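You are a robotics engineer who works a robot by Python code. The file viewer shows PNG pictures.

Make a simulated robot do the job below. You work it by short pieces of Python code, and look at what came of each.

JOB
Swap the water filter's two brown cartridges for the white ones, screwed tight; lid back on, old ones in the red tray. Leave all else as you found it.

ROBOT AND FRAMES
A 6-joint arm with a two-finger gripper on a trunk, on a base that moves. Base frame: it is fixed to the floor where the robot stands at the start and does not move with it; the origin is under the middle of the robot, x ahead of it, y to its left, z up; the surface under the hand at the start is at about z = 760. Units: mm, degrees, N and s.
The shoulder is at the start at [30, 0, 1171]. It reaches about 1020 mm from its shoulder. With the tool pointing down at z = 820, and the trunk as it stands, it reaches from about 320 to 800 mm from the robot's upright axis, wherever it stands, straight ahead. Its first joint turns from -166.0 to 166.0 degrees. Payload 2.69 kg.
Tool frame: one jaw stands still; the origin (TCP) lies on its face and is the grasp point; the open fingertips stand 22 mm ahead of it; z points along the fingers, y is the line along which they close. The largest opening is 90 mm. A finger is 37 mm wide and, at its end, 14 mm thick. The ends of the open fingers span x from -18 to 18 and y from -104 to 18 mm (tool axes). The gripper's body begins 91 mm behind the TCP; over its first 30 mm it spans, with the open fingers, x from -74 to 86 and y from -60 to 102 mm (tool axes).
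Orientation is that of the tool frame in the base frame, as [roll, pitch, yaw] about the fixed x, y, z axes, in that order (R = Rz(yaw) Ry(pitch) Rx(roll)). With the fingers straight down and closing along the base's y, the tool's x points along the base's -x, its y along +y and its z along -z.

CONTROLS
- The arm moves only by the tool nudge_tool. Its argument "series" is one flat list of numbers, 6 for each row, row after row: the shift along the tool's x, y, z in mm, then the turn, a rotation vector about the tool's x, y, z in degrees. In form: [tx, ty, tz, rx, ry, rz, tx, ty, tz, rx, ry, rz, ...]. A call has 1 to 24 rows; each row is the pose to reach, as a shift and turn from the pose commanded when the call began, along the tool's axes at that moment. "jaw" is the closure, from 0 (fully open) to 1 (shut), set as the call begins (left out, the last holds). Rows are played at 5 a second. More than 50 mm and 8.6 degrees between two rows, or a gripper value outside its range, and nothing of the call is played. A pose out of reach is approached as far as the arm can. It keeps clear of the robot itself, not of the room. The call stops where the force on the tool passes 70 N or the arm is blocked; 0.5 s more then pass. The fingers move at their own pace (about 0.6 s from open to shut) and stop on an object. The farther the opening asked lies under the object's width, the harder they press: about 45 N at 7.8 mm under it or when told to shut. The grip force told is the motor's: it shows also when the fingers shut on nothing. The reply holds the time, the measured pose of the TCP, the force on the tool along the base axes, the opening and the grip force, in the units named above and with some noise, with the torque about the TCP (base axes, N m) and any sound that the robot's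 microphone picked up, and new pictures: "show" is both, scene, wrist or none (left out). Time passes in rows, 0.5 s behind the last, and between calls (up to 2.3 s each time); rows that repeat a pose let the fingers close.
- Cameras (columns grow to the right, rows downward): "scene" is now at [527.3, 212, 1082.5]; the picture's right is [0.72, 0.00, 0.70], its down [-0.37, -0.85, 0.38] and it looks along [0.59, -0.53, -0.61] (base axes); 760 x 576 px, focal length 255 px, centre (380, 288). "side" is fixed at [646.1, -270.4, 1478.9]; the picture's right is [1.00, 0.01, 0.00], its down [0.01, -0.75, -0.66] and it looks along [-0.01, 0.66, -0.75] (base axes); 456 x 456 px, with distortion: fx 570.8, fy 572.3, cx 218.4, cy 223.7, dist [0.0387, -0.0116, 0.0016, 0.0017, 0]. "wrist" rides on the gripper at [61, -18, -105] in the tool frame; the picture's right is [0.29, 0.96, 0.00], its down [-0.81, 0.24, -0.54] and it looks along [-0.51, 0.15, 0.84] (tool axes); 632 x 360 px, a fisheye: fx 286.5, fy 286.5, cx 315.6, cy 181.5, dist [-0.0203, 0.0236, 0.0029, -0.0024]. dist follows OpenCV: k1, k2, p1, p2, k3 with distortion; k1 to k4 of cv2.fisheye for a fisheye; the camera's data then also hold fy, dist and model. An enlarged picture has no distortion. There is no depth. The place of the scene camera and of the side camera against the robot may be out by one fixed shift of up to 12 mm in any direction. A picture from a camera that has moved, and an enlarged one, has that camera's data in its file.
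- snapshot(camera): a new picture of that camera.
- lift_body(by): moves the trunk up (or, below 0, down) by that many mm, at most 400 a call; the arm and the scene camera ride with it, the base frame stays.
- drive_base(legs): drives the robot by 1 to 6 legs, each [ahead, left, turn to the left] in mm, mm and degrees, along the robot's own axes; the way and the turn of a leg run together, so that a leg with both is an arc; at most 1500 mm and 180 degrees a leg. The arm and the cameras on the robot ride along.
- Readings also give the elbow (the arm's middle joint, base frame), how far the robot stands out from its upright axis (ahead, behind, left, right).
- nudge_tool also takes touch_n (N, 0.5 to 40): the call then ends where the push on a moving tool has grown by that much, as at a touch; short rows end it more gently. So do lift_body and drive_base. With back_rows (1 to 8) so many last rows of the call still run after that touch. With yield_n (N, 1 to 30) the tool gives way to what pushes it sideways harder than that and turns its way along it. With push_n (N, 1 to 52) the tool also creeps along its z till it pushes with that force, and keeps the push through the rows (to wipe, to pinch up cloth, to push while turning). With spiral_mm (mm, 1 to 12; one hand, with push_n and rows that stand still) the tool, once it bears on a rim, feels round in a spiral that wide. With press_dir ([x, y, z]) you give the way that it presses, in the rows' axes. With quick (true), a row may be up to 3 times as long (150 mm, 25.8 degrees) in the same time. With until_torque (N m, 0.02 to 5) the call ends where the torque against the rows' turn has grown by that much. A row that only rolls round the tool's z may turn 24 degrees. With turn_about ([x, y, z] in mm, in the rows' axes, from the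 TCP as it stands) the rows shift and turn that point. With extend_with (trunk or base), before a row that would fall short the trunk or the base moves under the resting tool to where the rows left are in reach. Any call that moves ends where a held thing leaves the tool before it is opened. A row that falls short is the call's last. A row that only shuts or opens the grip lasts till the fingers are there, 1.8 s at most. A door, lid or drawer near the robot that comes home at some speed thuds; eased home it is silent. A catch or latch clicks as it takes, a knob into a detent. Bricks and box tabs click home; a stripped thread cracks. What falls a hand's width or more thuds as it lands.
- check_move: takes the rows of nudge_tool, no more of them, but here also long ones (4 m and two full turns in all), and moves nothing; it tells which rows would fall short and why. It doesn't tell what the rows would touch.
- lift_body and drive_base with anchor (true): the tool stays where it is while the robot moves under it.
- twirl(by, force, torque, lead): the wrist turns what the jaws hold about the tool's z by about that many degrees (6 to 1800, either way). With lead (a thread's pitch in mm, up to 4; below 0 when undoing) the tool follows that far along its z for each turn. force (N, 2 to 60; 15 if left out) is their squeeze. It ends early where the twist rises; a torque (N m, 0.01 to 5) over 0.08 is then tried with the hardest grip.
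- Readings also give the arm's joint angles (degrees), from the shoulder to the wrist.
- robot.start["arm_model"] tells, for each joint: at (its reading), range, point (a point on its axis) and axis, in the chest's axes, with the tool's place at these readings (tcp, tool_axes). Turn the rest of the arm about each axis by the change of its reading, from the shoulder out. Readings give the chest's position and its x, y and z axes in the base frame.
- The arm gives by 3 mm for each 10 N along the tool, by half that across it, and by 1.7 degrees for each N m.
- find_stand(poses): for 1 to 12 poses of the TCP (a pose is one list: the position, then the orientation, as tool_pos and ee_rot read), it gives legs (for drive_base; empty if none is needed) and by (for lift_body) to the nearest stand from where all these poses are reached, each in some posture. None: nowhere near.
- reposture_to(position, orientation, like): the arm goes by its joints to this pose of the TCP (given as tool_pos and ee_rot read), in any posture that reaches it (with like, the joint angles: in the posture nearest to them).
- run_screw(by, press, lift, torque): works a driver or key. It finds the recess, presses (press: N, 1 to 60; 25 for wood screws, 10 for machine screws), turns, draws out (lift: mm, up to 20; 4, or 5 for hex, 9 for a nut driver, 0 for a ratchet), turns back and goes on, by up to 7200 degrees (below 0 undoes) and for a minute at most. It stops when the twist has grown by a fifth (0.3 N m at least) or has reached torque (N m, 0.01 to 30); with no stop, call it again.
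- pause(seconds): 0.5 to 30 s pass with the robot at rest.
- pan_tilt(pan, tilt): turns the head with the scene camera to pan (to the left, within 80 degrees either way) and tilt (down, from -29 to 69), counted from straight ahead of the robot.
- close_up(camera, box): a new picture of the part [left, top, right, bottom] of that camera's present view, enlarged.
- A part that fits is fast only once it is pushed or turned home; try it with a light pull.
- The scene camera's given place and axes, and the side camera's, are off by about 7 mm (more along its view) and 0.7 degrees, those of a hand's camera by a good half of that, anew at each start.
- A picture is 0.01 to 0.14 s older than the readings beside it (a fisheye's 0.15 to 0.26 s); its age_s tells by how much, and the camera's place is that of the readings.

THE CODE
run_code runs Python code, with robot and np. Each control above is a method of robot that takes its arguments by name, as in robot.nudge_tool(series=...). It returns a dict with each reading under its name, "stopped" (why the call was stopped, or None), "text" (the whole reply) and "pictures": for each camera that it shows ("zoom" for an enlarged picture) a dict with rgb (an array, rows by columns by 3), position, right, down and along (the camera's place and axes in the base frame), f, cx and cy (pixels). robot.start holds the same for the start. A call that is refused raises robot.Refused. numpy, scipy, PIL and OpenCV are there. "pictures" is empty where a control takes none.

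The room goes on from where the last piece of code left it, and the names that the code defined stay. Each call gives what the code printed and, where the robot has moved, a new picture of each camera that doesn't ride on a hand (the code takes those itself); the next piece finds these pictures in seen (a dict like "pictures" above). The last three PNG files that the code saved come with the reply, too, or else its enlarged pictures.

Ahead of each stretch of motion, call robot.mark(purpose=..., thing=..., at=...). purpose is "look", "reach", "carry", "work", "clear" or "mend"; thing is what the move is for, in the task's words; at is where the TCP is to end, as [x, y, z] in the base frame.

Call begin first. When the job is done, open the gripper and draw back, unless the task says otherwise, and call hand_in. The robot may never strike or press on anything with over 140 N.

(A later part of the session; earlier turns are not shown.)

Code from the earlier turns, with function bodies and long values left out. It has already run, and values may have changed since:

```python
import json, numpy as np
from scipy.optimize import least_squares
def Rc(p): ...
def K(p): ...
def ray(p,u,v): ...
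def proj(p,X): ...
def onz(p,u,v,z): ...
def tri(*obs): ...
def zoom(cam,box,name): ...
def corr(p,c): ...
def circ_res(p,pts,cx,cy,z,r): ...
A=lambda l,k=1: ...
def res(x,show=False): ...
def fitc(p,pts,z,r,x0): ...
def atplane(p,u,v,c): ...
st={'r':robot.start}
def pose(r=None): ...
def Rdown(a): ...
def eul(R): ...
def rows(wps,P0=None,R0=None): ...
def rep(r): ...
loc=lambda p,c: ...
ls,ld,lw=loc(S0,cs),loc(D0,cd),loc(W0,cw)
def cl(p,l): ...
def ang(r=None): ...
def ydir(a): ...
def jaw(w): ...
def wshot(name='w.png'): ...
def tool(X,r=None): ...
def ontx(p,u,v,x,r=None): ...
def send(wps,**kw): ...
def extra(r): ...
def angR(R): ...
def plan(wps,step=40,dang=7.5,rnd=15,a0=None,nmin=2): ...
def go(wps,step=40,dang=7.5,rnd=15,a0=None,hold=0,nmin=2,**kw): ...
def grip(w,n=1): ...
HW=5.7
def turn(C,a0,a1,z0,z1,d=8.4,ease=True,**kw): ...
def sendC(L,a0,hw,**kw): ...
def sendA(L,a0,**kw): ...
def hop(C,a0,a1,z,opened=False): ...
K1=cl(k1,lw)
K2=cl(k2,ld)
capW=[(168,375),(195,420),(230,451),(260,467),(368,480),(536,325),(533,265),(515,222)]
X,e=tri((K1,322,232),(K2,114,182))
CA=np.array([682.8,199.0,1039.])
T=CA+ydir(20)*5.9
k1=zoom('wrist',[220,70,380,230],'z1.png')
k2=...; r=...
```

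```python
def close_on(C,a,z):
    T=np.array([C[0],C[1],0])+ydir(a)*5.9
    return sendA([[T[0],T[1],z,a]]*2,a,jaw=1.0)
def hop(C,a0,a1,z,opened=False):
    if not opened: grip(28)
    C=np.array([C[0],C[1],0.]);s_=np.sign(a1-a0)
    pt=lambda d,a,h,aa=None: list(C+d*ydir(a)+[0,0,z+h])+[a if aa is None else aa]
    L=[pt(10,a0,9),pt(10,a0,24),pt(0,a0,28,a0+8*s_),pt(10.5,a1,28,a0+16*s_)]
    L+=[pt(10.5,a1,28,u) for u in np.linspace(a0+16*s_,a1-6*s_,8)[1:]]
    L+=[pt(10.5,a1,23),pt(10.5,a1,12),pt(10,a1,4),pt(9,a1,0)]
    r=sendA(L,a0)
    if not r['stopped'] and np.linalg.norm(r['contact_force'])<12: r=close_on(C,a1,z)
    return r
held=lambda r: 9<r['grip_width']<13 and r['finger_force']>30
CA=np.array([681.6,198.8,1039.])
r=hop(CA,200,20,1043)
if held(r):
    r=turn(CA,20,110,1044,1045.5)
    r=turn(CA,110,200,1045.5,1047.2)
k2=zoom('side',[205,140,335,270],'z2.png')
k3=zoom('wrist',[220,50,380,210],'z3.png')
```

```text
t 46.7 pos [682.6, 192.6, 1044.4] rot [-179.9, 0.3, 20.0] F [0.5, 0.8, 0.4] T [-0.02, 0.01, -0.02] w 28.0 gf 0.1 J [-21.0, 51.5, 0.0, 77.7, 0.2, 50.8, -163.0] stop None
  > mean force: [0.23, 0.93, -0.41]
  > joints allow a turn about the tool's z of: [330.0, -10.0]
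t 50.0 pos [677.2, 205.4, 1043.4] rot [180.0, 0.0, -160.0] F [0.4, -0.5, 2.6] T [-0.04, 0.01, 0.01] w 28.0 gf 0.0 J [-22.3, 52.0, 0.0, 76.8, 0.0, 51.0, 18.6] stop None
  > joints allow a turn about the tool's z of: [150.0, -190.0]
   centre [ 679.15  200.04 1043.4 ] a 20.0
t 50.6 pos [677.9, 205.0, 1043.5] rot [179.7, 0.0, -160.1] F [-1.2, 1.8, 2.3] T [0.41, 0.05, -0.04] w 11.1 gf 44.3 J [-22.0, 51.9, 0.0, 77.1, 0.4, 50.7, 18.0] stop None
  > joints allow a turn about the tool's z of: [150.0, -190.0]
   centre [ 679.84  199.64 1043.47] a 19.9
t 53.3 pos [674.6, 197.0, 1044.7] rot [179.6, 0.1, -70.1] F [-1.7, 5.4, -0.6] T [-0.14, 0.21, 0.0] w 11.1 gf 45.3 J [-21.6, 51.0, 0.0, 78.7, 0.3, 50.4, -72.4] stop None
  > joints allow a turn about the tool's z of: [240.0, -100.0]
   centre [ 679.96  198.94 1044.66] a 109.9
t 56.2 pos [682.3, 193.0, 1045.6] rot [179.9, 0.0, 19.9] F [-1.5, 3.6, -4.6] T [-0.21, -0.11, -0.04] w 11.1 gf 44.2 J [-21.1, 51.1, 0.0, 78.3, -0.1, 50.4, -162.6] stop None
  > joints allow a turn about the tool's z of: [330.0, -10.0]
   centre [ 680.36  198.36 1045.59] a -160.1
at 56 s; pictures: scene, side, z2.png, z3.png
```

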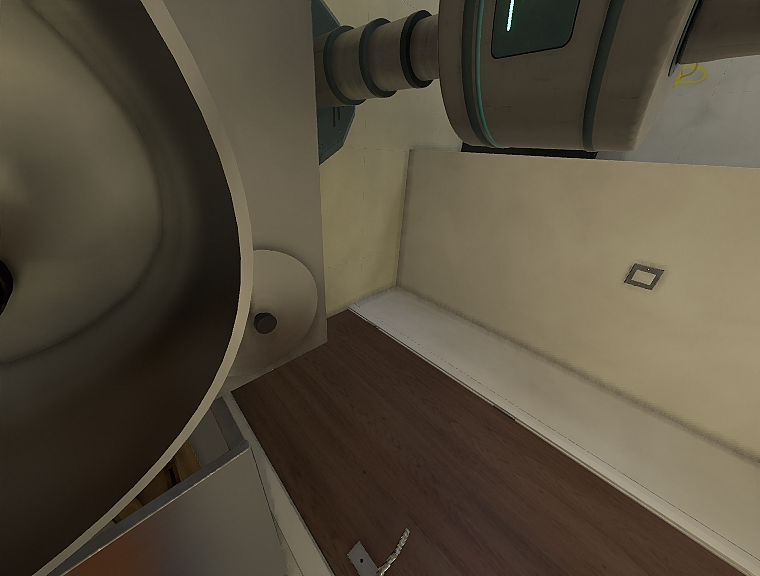

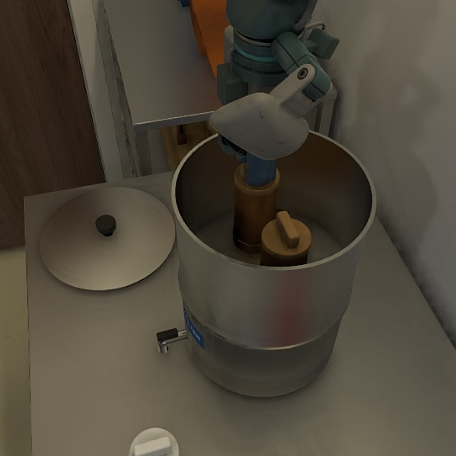

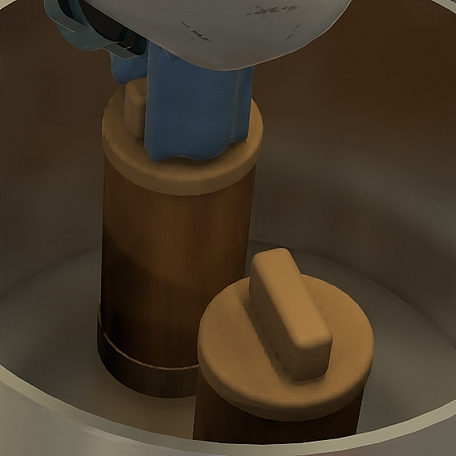

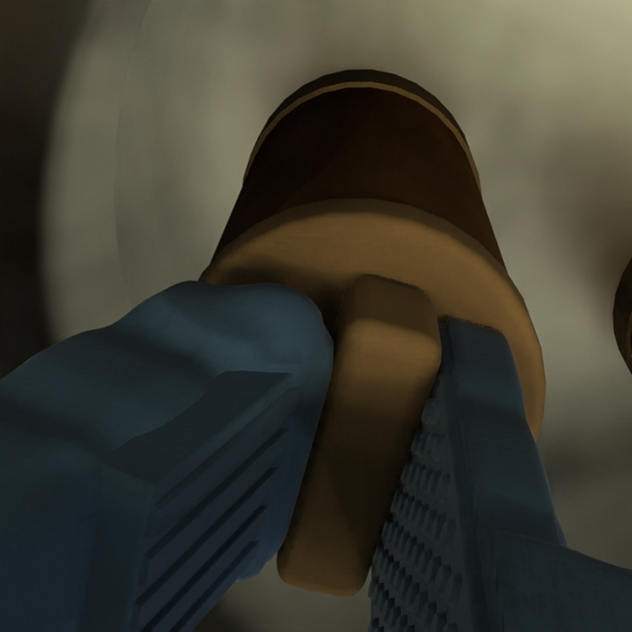

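```python
P,_=st['cmd']
r=sendA([[P[0]-0.5,P[1]+0.5,z,200] for z in(1049,1052,1056,1060,1064,1068)],200,touch_n=5)
k2=zoom('side',[205,140,335,270],'z2.png')
```

```text
t 57.2 pos [681.3, 192.4, 1044.9] rot [179.6, 0.0, 19.9] F [-1.3, 4.2, -4.0] T [-0.16, -0.1, 0.0] w 11.1 gf 44.6 J [-21.3, 51.2, 0.0, 78.2, -0.4, 50.5, -162.2] stop stopped in row 3: the force on the tool changed by as much as was asked; the commanded pose now lies on the row's line, as far along as the tool got
  > joints allow a turn about the tool's z of: [330.0, -10.0]
  > stopped in row 3: the force on the tool changed by as much as was asked; the commanded pose now lies on the row's line, as far along as the tool got
   centre [ 679.36  197.76 1044.86] a -160.1
at 57 s; pictures: scene, side, z2.png
```

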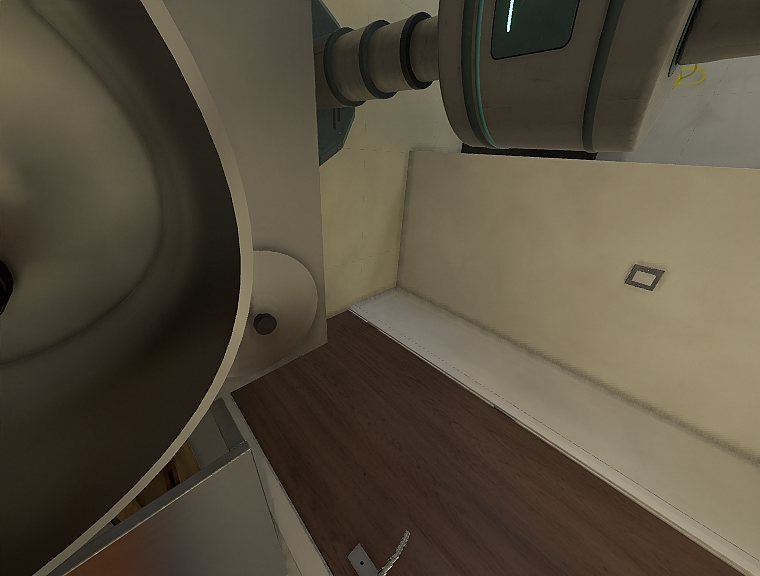

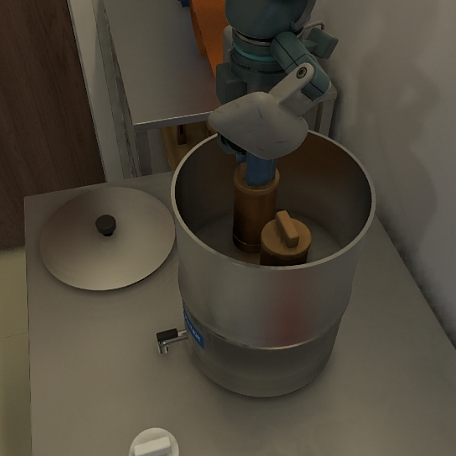

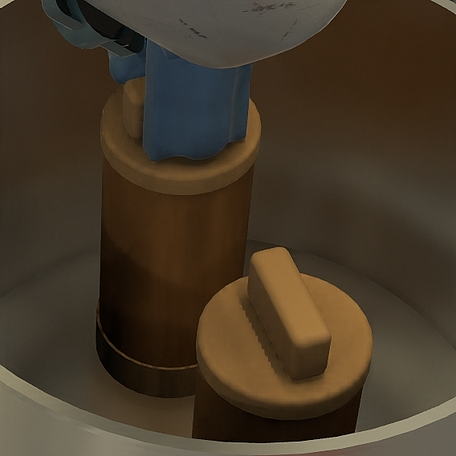

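```python
st['cmd']=(np.array([683.2,193.8,1046.0]),Rdown(200))
def turn(C,a0,a1,z0,z1,d=8.5,**kw):
    n=int(np.ceil(abs(a1-a0)/d))
    while True:
        w=np.array([min(1,(i+1)/2,(n-i)/2) for i in range(n)],float)
        if abs(a1-a0)/w.sum()*w.max()<=d: break
        n+=1
    t=np.cumsum(w)/w.sum();A_=a0+(a1-a0)*t;Z_=z0+(z1-z0)*t;ac=a0
    for idx in np.array_split(np.arange(n),int(np.ceil(n/24))):
        r=sendA([list(np.array([C[0],C[1],Z_[i]])+HW*ydir(A_[i]))+[A_[i]] for i in idx],ac,**kw);ac=A_[idx[-1]]
        if r['stopped']:break
    return r
CA=np.array([681.0,199.4,1039.])
r=hop(CA,200,20,1043.3)
if held(r): r=turn(CA,20,200,1044.5,1047.8)
k2=zoom('side',[205,140,335,270],'z2.png')
k3=zoom('wrist',[220,50,380,210],'z3.png')
```

```text
t 58.3 pos [681.4, 192.1, 1045.0] rot [179.4, 0.2, 19.8] F [-0.2, -0.4, 0.4] T [-0.01, 0.01, -0.01] w 28.0 gf 0.1 J [-21.4, 51.4, 0.0, 77.9, -0.7, 50.7, -161.9] stop None
  > mean force: [-1.07, 0.31, -1.42]
  > joints allow a turn about the tool's z of: [330.0, -10.0]
t 61.6 pos [676.6, 207.9, 1045.8] rot [179.8, 0.0, -160.4] F [0.2, 0.7, 4.2] T [-0.01, 0.02, 0.0] w 28.0 gf 0.0 J [-22.3, 51.9, 0.0, 76.9, 0.2, 50.9, 18.7] stop None
  > joints allow a turn about the tool's z of: [150.0, -190.0]
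   centre [ 678.51  202.53 1045.78] a 19.6
t 62.4 pos [678.1, 203.8, 1045.2] rot [179.4, 0.0, -160.6] F [-1.6, -0.7, 5.3] T [0.25, 0.12, -0.05] w 11.4 gf 44.3 J [-21.9, 51.9, 0.0, 77.0, 0.8, 50.7, 18.0] stop None
  > joints allow a turn about the tool's z of: [150.0, -190.0]
   centre [ 679.99  198.42 1045.14] a 19.4
t 67.4 pos [682.2, 192.9, 1044.8] rot [179.8, 0.0, 20.1] F [-2.8, 5.9, -2.7] T [-0.22, -0.15, 0.0] w 11.4 gf 44.6 J [-21.2, 51.2, 0.0, 78.1, -0.4, 50.6, -162.5] stop None
  > joints allow a turn about the tool's z of: [330.0, -10.0]
   centre [ 680.24  198.25 1044.78] a -159.9
at 67 s; pictures: scene, side, z2.png, z3.png
```

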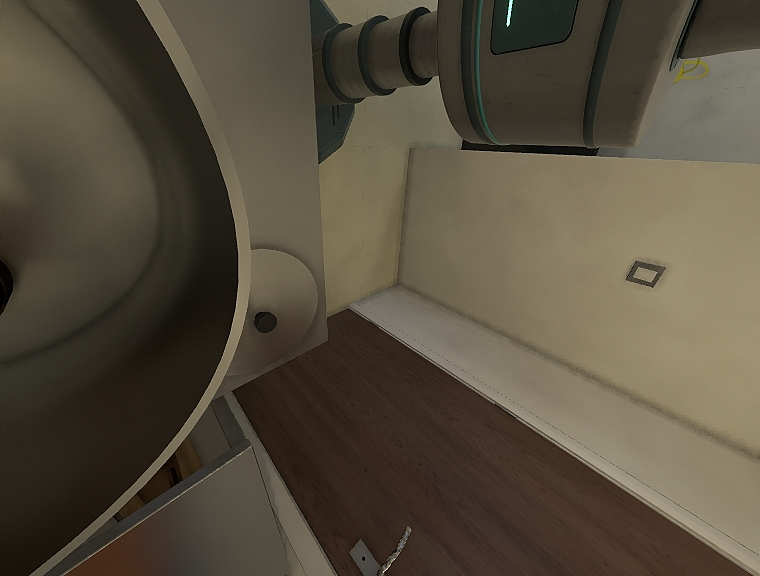

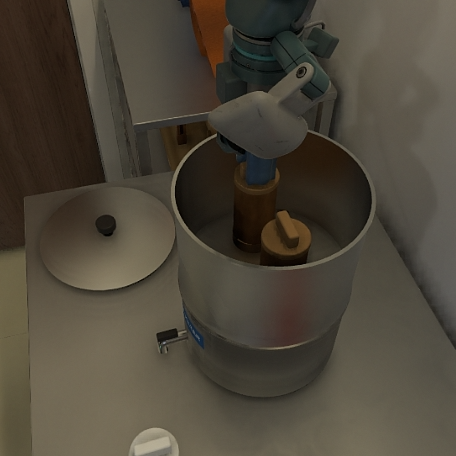

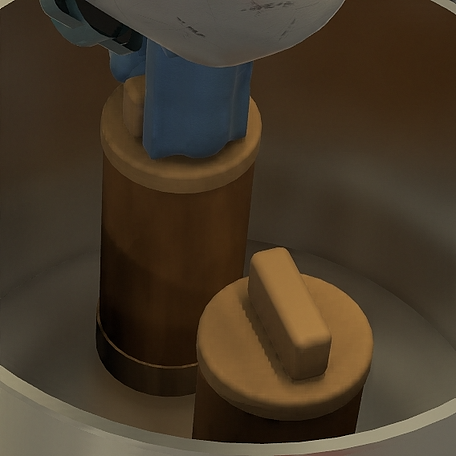

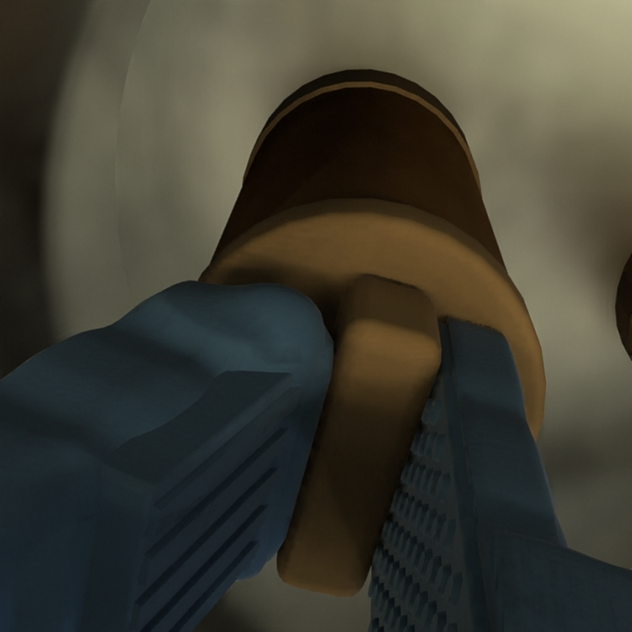

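```python
CA=np.array([680.7,200.0,1039.])
kk=[k2]
r=hop(CA,200,20,1045.3)
if held(r): r=turn(CA,20,200,1046.5,1050)
k2=zoom('side',[205,140,335,270],'z2.png');kk.append(k2)
k3=zoom('wrist',[220,50,380,210],'z3.png')
```

```text
t 69.8 pos [682.4, 193.1, 1046.0] rot [179.2, 0.1, 20.4] F [0.6, -0.8, 0.5] T [-0.02, 0.02, -0.03] w 27.9 gf 0.0 J [-21.4, 51.4, 0.0, 77.7, -0.9, 51.0, -162.3] stop None
  > mean force: [-0.74, -0.1, -0.82]
  > joints allow a turn about the tool's z of: [330.0, -10.0]
t 73.0 pos [677.0, 208.5, 1045.4] rot [179.8, -0.2, -160.2] F [-1.8, 0.1, 3.5] T [0.01, 0.01, -0.02] w 27.9 gf 0.1 J [-22.4, 51.9, 0.0, 76.7, 0.1, 51.3, 18.7] stop None
  > joints allow a turn about the tool's z of: [150.0, -190.0]
   centre [ 678.93  203.14 1045.38] a 19.8
t 73.8 pos [678.4, 205.7, 1046.7] rot [179.6, 0.0, -160.3] F [0.7, -2.1, 4.6] T [0.26, 0.05, 0.03] w 11.3 gf 45.1 J [-22.0, 51.8, 0.0, 77.1, 0.6, 50.8, 18.0] stop None
  > joints allow a turn about the tool's z of: [150.0, -190.0]
   centre [ 680.32  200.33 1046.66] a 19.7
t 78.9 pos [681.4, 193.9, 1045.8] rot [179.6, 0.0, 19.9] F [-1.7, 0.8, -7.6] T [-0.26, -0.03, 0.01] w 11.3 gf 44.6 J [-21.3, 51.2, 0.0, 78.0, -0.5, 50.7, -162.1] stop None
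  > joints allow a turn about the tool's z of: [330.0, -10.0]
   centre [ 679.46  199.26 1045.76] a -160.1
at 79 s; pictures: scene, side, z2.png, z3.png
```

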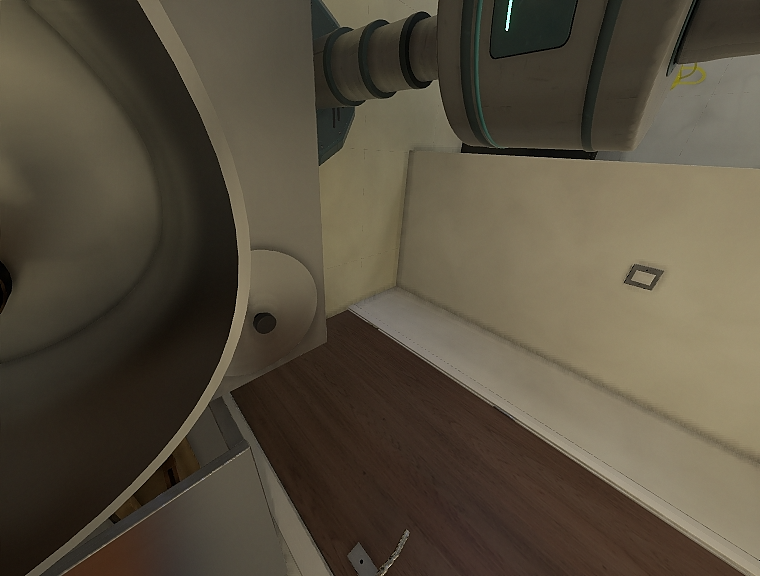

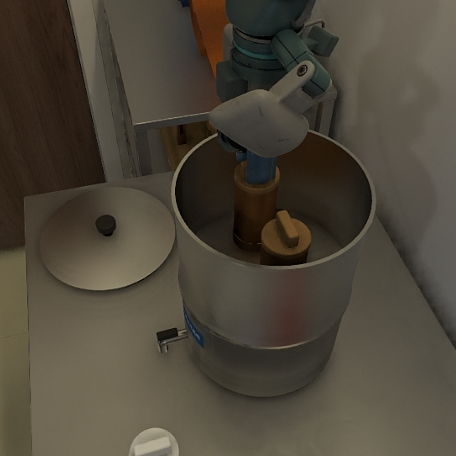

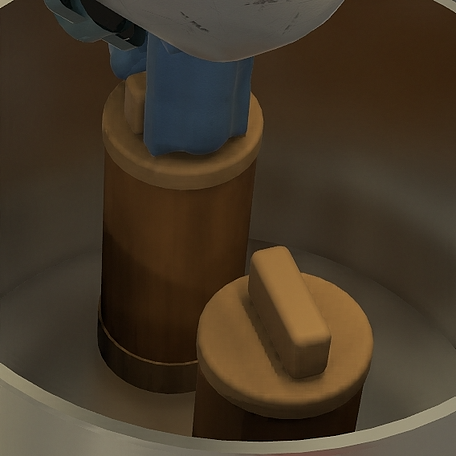

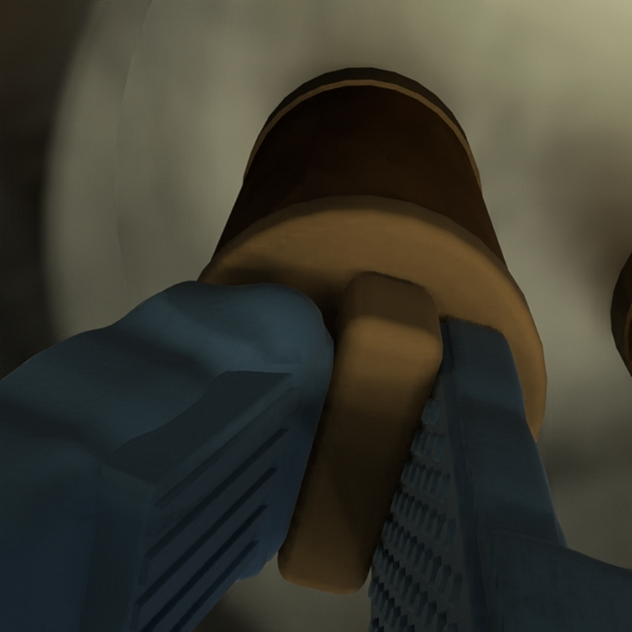

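```python
def free(r):
    return r['contact_force'][2]>-4.5 and np.hypot(*r['wrist_torque'][:2])<0.15 or abs(r['tool_pos'][2]-st['cmd'][0][2])<1.2
zc=1046
for i in range(2):
    r=hop(CA,200,20,zc)
    if not held(r): break
    r=turn(CA,20,200,zc+1.5,zc+4.7)
    k2=zoom('side',[205,140,335,270],'z2.png');kk.append(k2)
    zc+=0.7
    if free(r) or r['stopped']: break
k3=zoom('wrist',[220,50,380,210],'z3.png')
```

```text
t 80.5 pos [683.2, 195.1, 1047.5] rot [179.4, 0.1, 20.0] F [0.3, -0.7, 2.0] T [-0.04, 0.02, 0.02] w 27.9 gf 0.0 J [-21.4, 51.5, 0.0, 77.5, -0.8, 51.1, -162.0] stop None
  > mean force: [-0.66, -0.98, -0.39]
  > joints allow a turn about the tool's z of: [330.0, -10.0]
t 83.8 pos [677.1, 208.0, 1047.6] rot [179.9, 0.3, -160.3] F [2.1, 1.2, 3.5] T [0.03, -0.01, -0.03] w 27.9 gf 0.1 J [-22.4, 51.7, 0.0, 77.1, 0.0, 50.8, 18.8] stop None
  > joints allow a turn about the tool's z of: [150.0, -190.0]
   centre [ 679.02  202.63 1047.59] a 19.7
t 84.3 pos [677.4, 204.8, 1047.8] rot [179.7, 0.1, -160.3] F [-0.5, -0.3, 3.7] T [0.28, 0.15, 0.0] w 11.1 gf 44.9 J [-22.1, 51.5, 0.0, 77.4, 0.2, 50.7, 18.4] stop None
  > joints allow a turn about the tool's z of: [150.0, -190.0]
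   centre [ 679.32  199.43 1047.77] a 19.7
t 89.2 pos [682.5, 193.6, 1050.0] rot [-180.0, -0.2, 19.9] F [0.8, -0.2, -1.8] T [-0.12, -0.07, 0.0] w 10.9 gf 45.1 J [-21.2, 50.8, 0.0, 78.3, 0.0, 50.5, -162.7] stop None
  > joints allow a turn about the tool's z of: [330.0, -10.0]
   centre [ 680.56  198.96 1050.  ] a -160.1
at 89 s; pictures: scene, side, z2.png, z3.png
```

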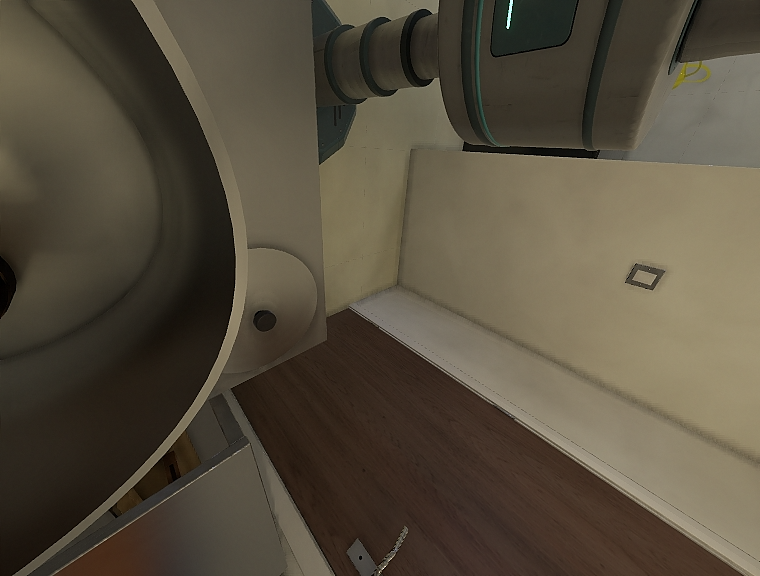

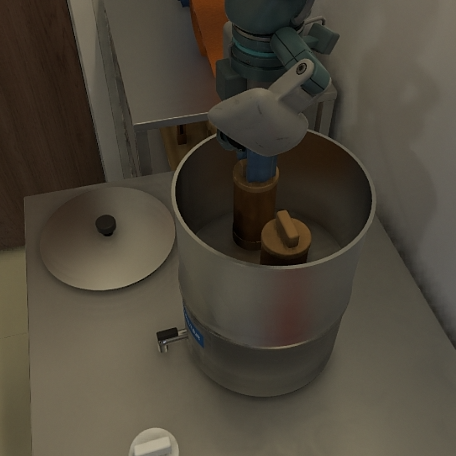

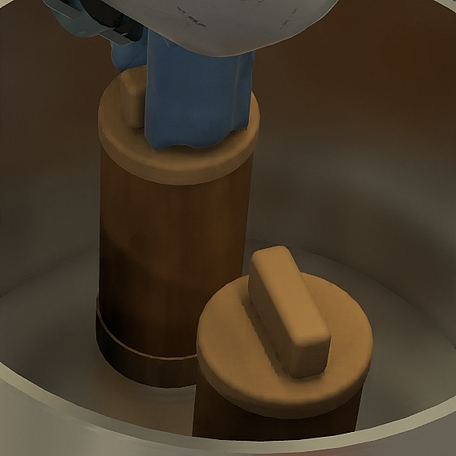

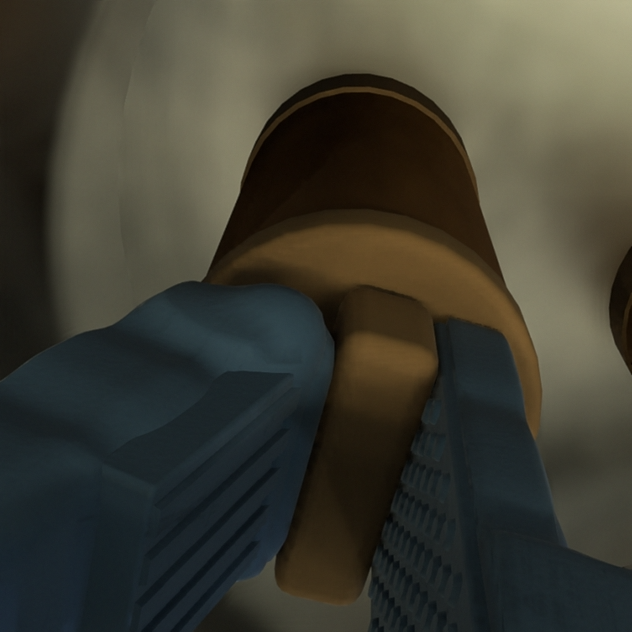

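```python
nn=np.array([.964,.265,0]);tt=np.array([-.265,.964,0])
TRAY=np.array([843,-287,0.])
robot.mark(purpose='carry',thing='left brown cartridge',at=list(TRAY-50*tt+[0,0,894]))
P,_=st['cmd']
r=sendA([[P[0],P[1],z,200] for z in(1054,1058,1063,1068)],200,touch_n=6)
if not r['stopped']:
    r=go([[P[0],P[1],1090,196],[P[0],P[1],1197,160]],a0=200,step=35,dang=8.3)
k2=zoom('side',[205,160,335,290],'z2.png')
k3=zoom('wrist',[220,20,380,180],'z3.png')
```

```text
t 90.4 pos [682.7, 194.0, 1066.7] rot [-180.0, -0.2, 19.8] F [0.3, -0.1, -1.7] T [-0.02, -0.02, -0.02] w 10.9 gf 44.9 J [-21.2, 49.3, 0.0, 78.1, 0.0, 52.2, -162.6] stop None
  > joints allow a turn about the tool's z of: [330.0, -10.0]
   centre [ 680.77  199.36 1066.7 ] a -160.2
t 92.3 pos [682.8, 193.9, 1196.6] rot [179.9, -0.2, -20.1] F [-0.2, 1.2, -2.0] T [-0.03, 0.01, 0.03] w 10.9 gf 45.1 J [-21.3, 41.1, 0.0, 72.2, -0.3, 66.4, -122.3] stop None
  > joints allow a turn about the tool's z of: [290.0, -50.0]
at 92 s; pictures: scene, side, z2.png, z3.png
```

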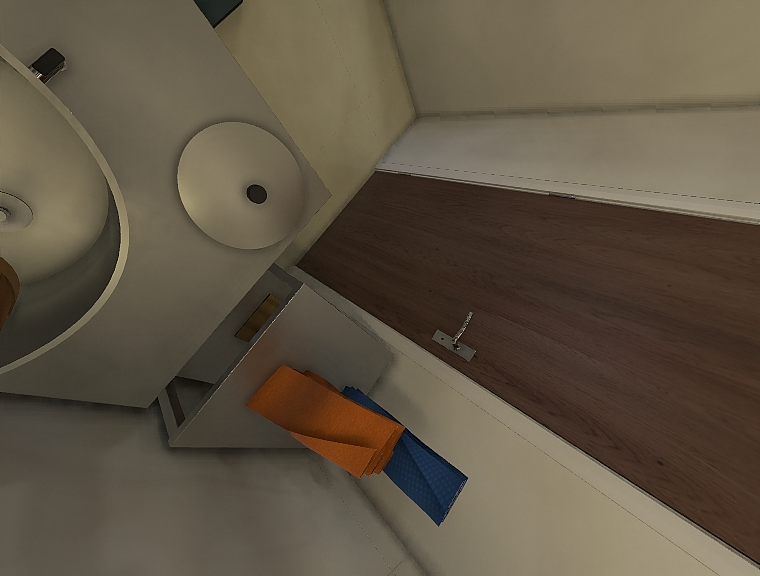

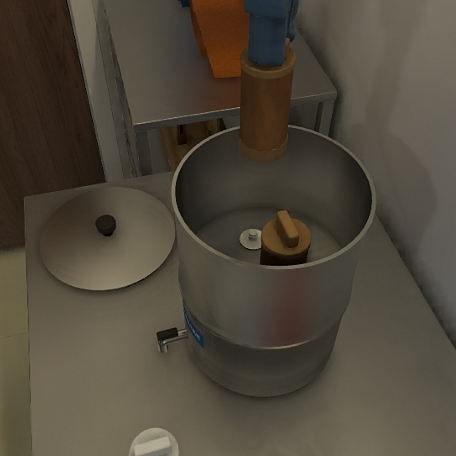

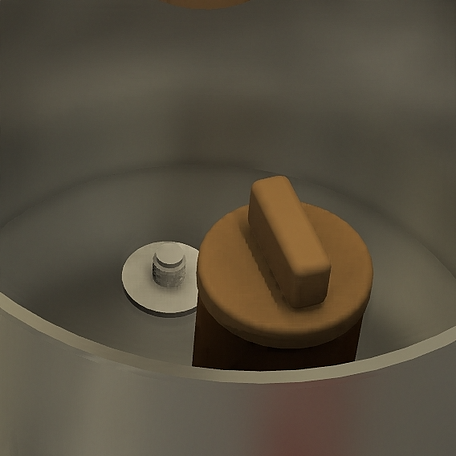

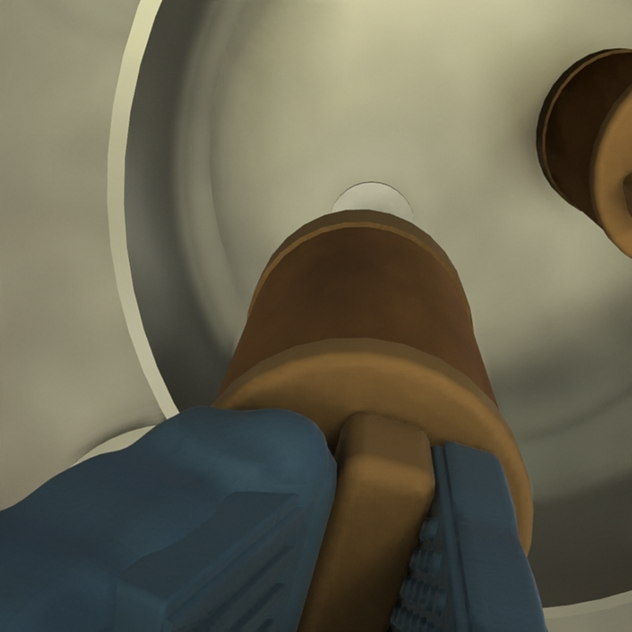

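```python
sp1=zoom('side',[232,220,272,260],'z1.png')
sp1s=zoom('scene',[0,180,70,240],'z2.png')
Q=TRAY-48*tt+HW*ydir(120)
r=go([[745,10,1197,145],[Q[0],Q[1],1010,122],[Q[0],Q[1],904,120]],a0=160,step=45,rnd=30)
r=sendA([[Q[0],Q[1],z,120] for z in(901,898,895,892,889,886,883)],120,touch_n=4)
W6=wshot()
```

```text
t 97.0 pos [850.0, -337.4, 903.1] rot [-179.7, 0.1, -60.0] F [0.0, 0.0, -2.4] T [-0.02, 0.04, -0.04] w 10.9 gf 44.8 J [27.0, 70.9, 0.0, 61.3, 0.5, 47.5, -131.2] stop None
  > joints allow a turn about the tool's z of: [300.0, -40.0]
t 98.3 pos [850.7, -337.8, 896.7] rot [-179.6, 0.1, -60.0] F [-0.7, 0.1, -1.6] T [-0.04, 0.01, 0.0] w 10.9 gf 44.6 J [26.9, 71.3, 0.0, 61.2, 0.5, 47.1, -131.1] stop stopped in row 4: the force on the tool changed by as much as was asked; the commanded pose now lies on the row's line, as far along as the tool got
  > joints allow a turn about the tool's z of: [300.0, -40.0]
  > stopped in row 4: the force on the tool changed by as much as was asked; the commanded pose now lies on the row's line, as far along as the tool got
   centre [ 855.64 -334.95  896.74] a 120.0
at 98 s; pictures: scene, side, z1.png, z2.png, w.png
```

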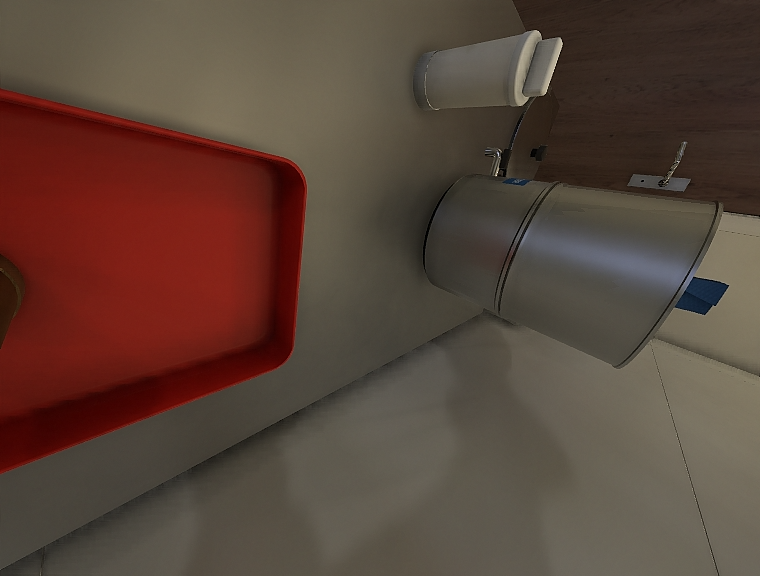

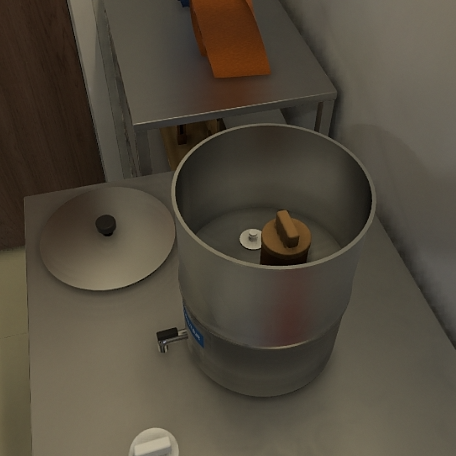

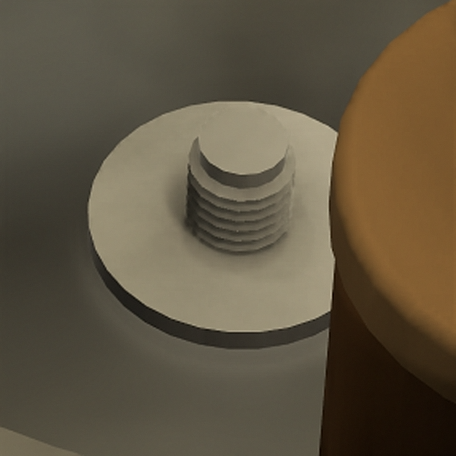

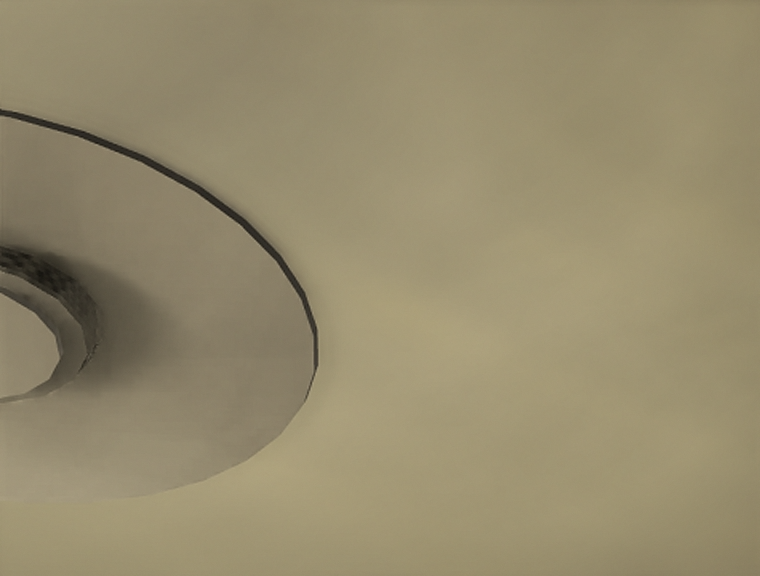

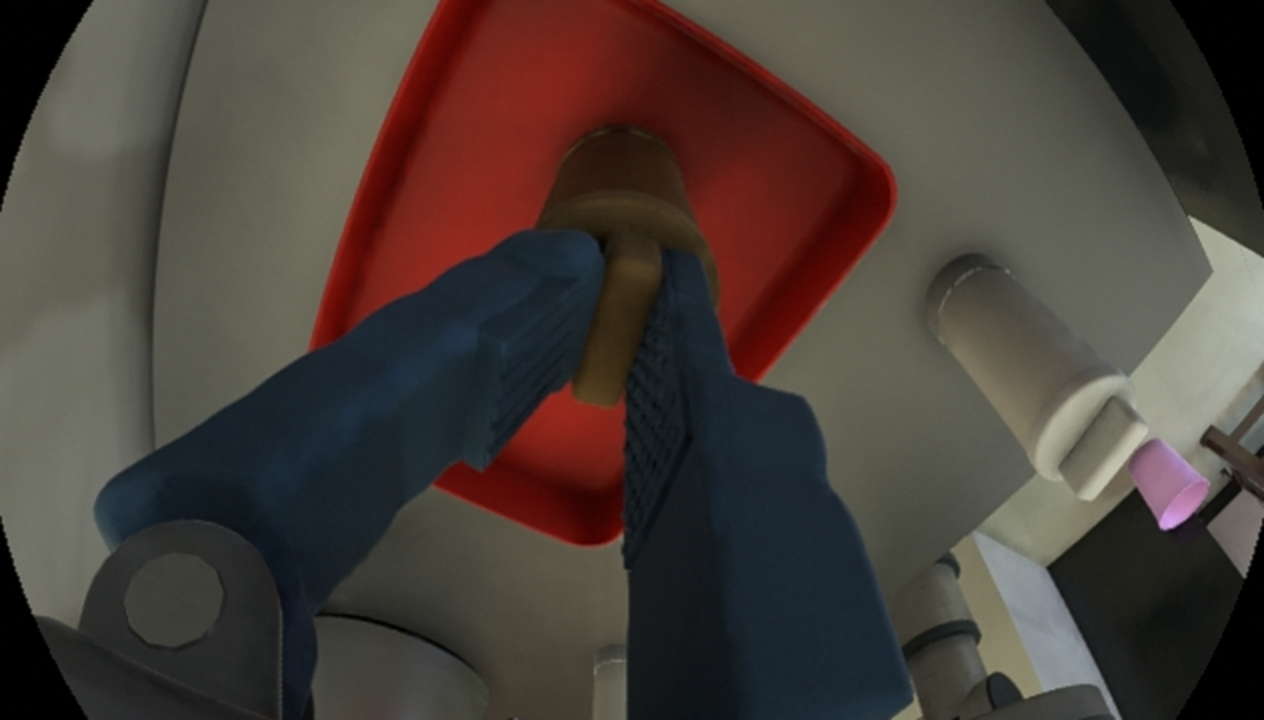

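```python
Wc=cl(W6,lw);print('c2 from here',onz(Wc,1114/2,462/2,889),fitc(Wc,A([(927,305),(945,268),(975,254)],2),761,27.1,[691,-426]))
st['cmd']=(np.array([Q[0],Q[1],896.7]),Rdown(120))
robot.mark(purpose='clear',thing='left brown cartridge',at=[Q[0]-4,Q[1]-2,935])
grip(30)
C2=np.array([691,-426,889.]);a=118.5
T=C2+ydir(a)*11;U=Q+4*ydir(120)
robot.mark(purpose='reach',thing='far white cartridge',at=list(C2+ydir(a)*6+[0,0,3]))
r=go([[U[0],U[1],903,120],[U[0],U[1],945,120],[T[0],T[1],935,a]],step=35,rnd=7)
W7=wshot();k1=zoom('wrist',[220,40,380,200],'z1.png')
```

```text
c2 from here [ 691.01 -431.45  889.  ] (array([ 693.  , -431.94]), np.float64(0.2762653358034755))
t 98.9 pos [850.5, -337.6, 896.3] rot [-179.7, 0.2, -60.0] F [-0.3, -1.4, 0.4] T [0.02, 0.03, -0.01] w 30.3 gf 0.1 J [26.9, 71.3, 0.0, 61.2, 0.5, 47.2, -131.1] stop None
  > mean force: [0.32, -0.09, 0.09]
  > joints allow a turn about the tool's z of: [300.0, -40.0]
t 101.0 pos [677.5, -430.9, 936.2] rot [-179.7, -0.1, -61.6] F [0.2, 0.4, 0.0] T [0.02, -0.03, -0.02] w 30.3 gf 0.0 J [39.5, 52.7, 0.0, 98.4, 0.5, 28.6, -142.1] stop None
  > joints allow a turn about the tool's z of: [310.0, -30.0]
at 101 s; pictures: scene, side, w.png, z1.png
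```

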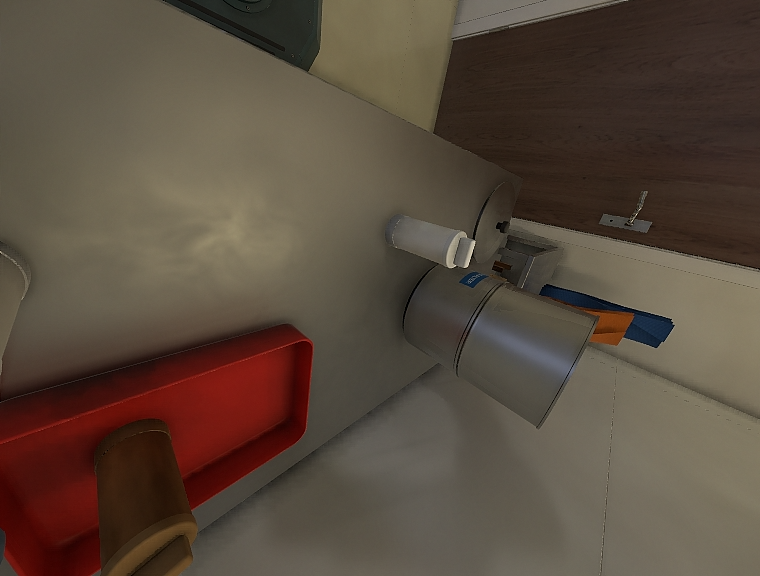

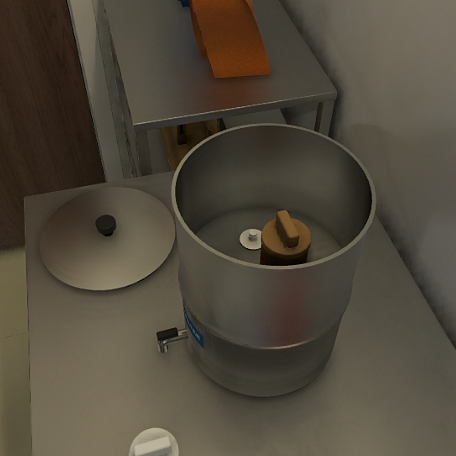

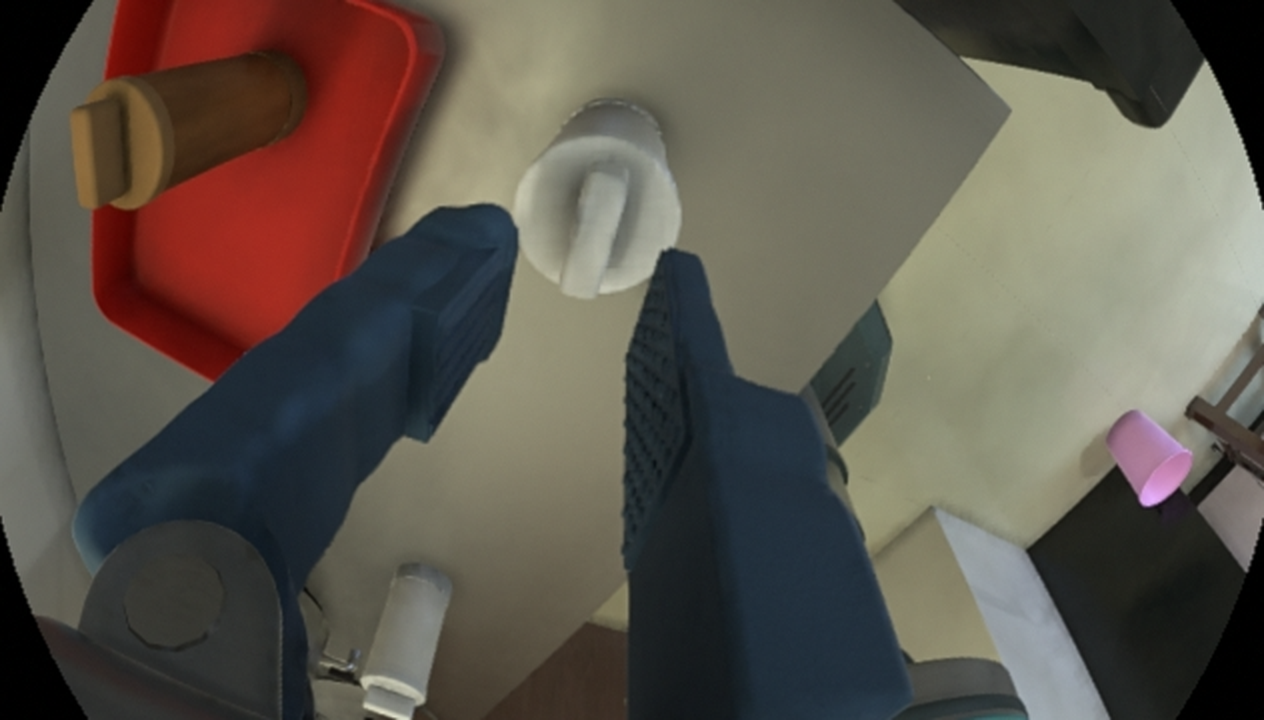

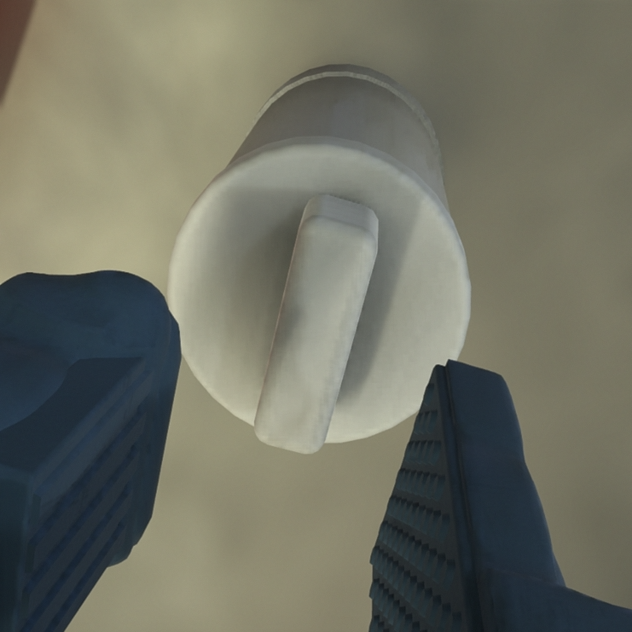

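```python
K1=cl(k1,lw)
capW=[(167,295),(178,235),(205,393),(245,423),(345,442),(400,424),(462,348),(471,298),(462,242)]
def capfit(Kp,pts,rr=26.5):
    P,R=pose();f=least_squares(lambda x:circ_res(Kp,pts,x[0],x[1],x[2],rr),P-8*R[:,1]-[0,0,55]);print('cap',f.x,'tool',tool(f.x),f.fun.round(0));return f.x
c=capfit(K1,capW)
q=np.array([onz(K1,*q,c[2]+20) for q in[(300,214),(380,232),(318,457),(251,437)]]);print(q.mean(0),tool(q.mean(0)),np.degrees(np.arctan2(*(q[2]+q[3]-q[0]-q[1])[1::-1])))
```

```text
cap [ 693.06 -429.25  869.21] tool [  5.83 -14.12  67.07] [-0. -1.  2.  0. -1. -0. -1. -0.  2.]
[ 693.63 -429.55  889.21] [  6.4  -14.59  47.07] 119.39308708119246
at 101 s; pictures: none, as the robot has not moved
```

```python
P0,R0=st['cmd'];C2=P0+R0@np.array([4.6,-14.3,0]);C2[2]=0;a=119
pt=lambda d,z: list(C2+d*ydir(a)+[0,0,z])+[a]
r=sendA([pt(12,928),pt(10.5,916),pt(10,903),pt(9.5,894),pt(9,890)],118.5)
k1=zoom('wrist',[220,50,380,210],'z1.png')
if np.linalg.norm(r['contact_force'])<10 and r['tool_pos'][2]<893.5: r=close_on(C2,a,890)
k3=zoom('wrist',[220,50,380,210],'z3.png')
```

```text
t 102.4 pos [684.5, -433.5, 893.3] rot [-179.9, 0.0, -61.2] F [-0.9, 1.3, 6.6] T [-0.02, 0.04, 0.0] w 30.3 gf 0.1 J [39.3, 58.5, 0.0, 94.4, 0.3, 26.9, -142.2] stop None
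  > joints allow a turn about the tool's z of: [310.0, -30.0]
   centre [ 689.49 -430.75  893.31] a 118.8
t 103.3 pos [688.5, -432.6, 895.1] rot [179.8, 0.1, -61.3] F [-0.8, 1.0, 9.2] T [-0.05, 0.23, -0.08] w 11.1 gf 44.4 J [39.0, 58.8, 0.0, 93.5, -0.4, 27.8, -141.3] stop None
  > joints allow a turn about the tool's z of: [310.0, -30.0]
   centre [ 693.5  -429.86  895.08] a 118.7
at 103 s; pictures: scene, side, z1.png, z3.png
```

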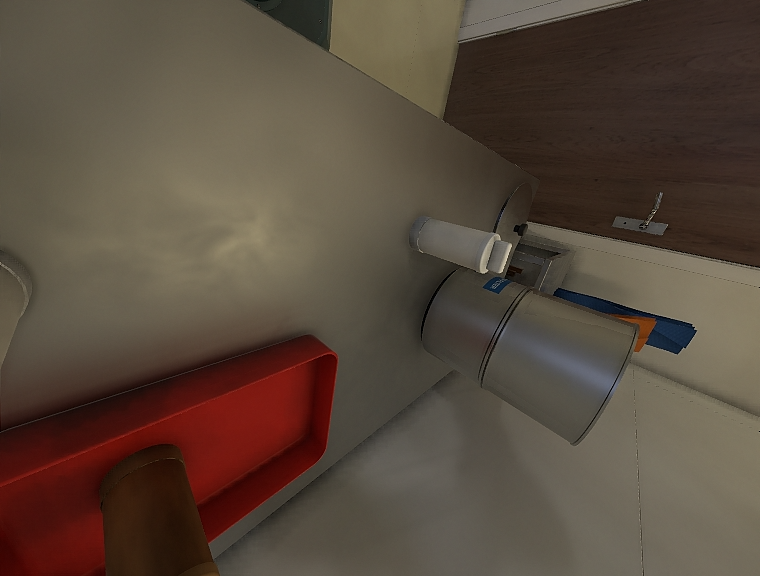

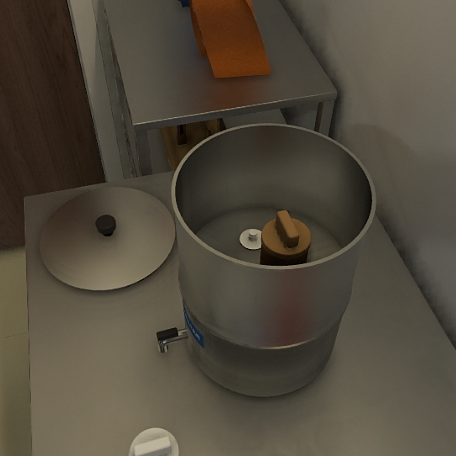

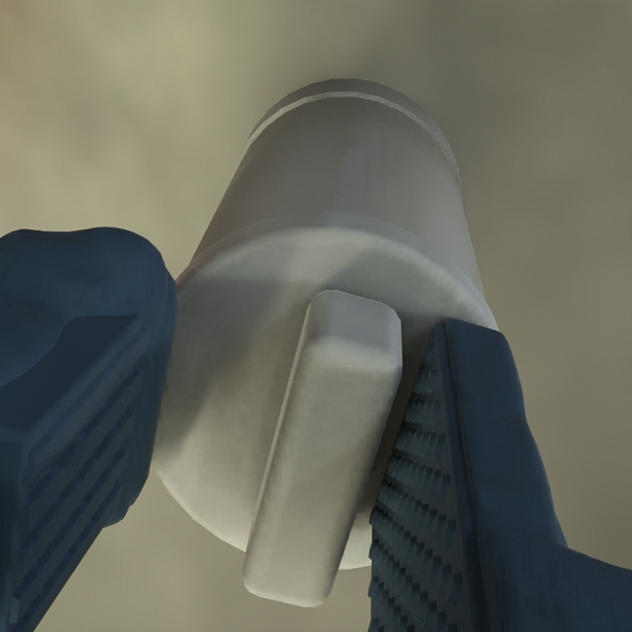

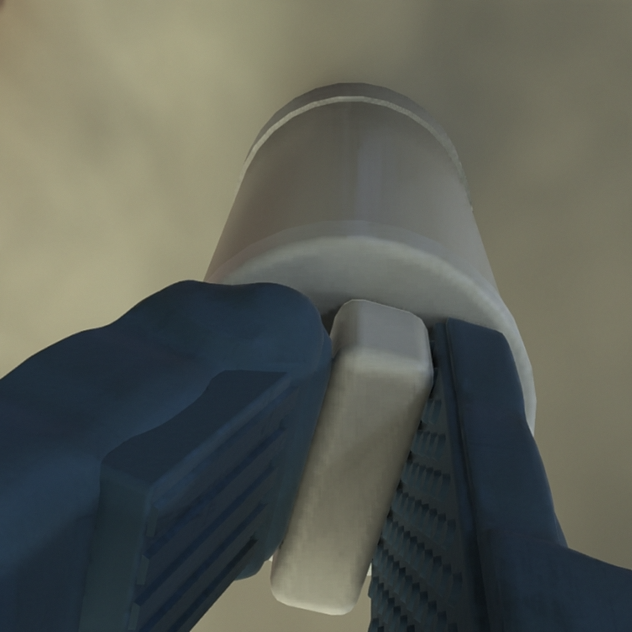

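```python
T=CA+ydir(200)*HW
robot.mark(purpose='carry',thing='far white cartridge',at=[T[0],T[1],1047])
P,_=st['cmd']
r=go([[P[0],P[1],960,119],[690,-90,1200,175],[T[0],T[1],1205,200],[T[0],T[1],1066,200]],a0=119,step=45,dang=8.3,rnd=18)
k2=zoom('side',[215,170,305,260],'z2.png')
k3=zoom('wrist',[220,50,380,210],'z3.png')
```

```text
t 109.0 pos [682.4, 193.8, 1067.8] rot [-179.9, -0.3, 20.0] F [-1.0, -0.5, -2.2] T [-0.02, 0.03, 0.0] w 10.7 gf 45.1 J [-21.2, 49.3, 0.0, 78.3, 0.0, 51.9, -162.7] stop None
  > joints allow a turn about the tool's z of: [330.0, -10.0]
at 109 s; pictures: scene, side, z2.png, z3.png
```

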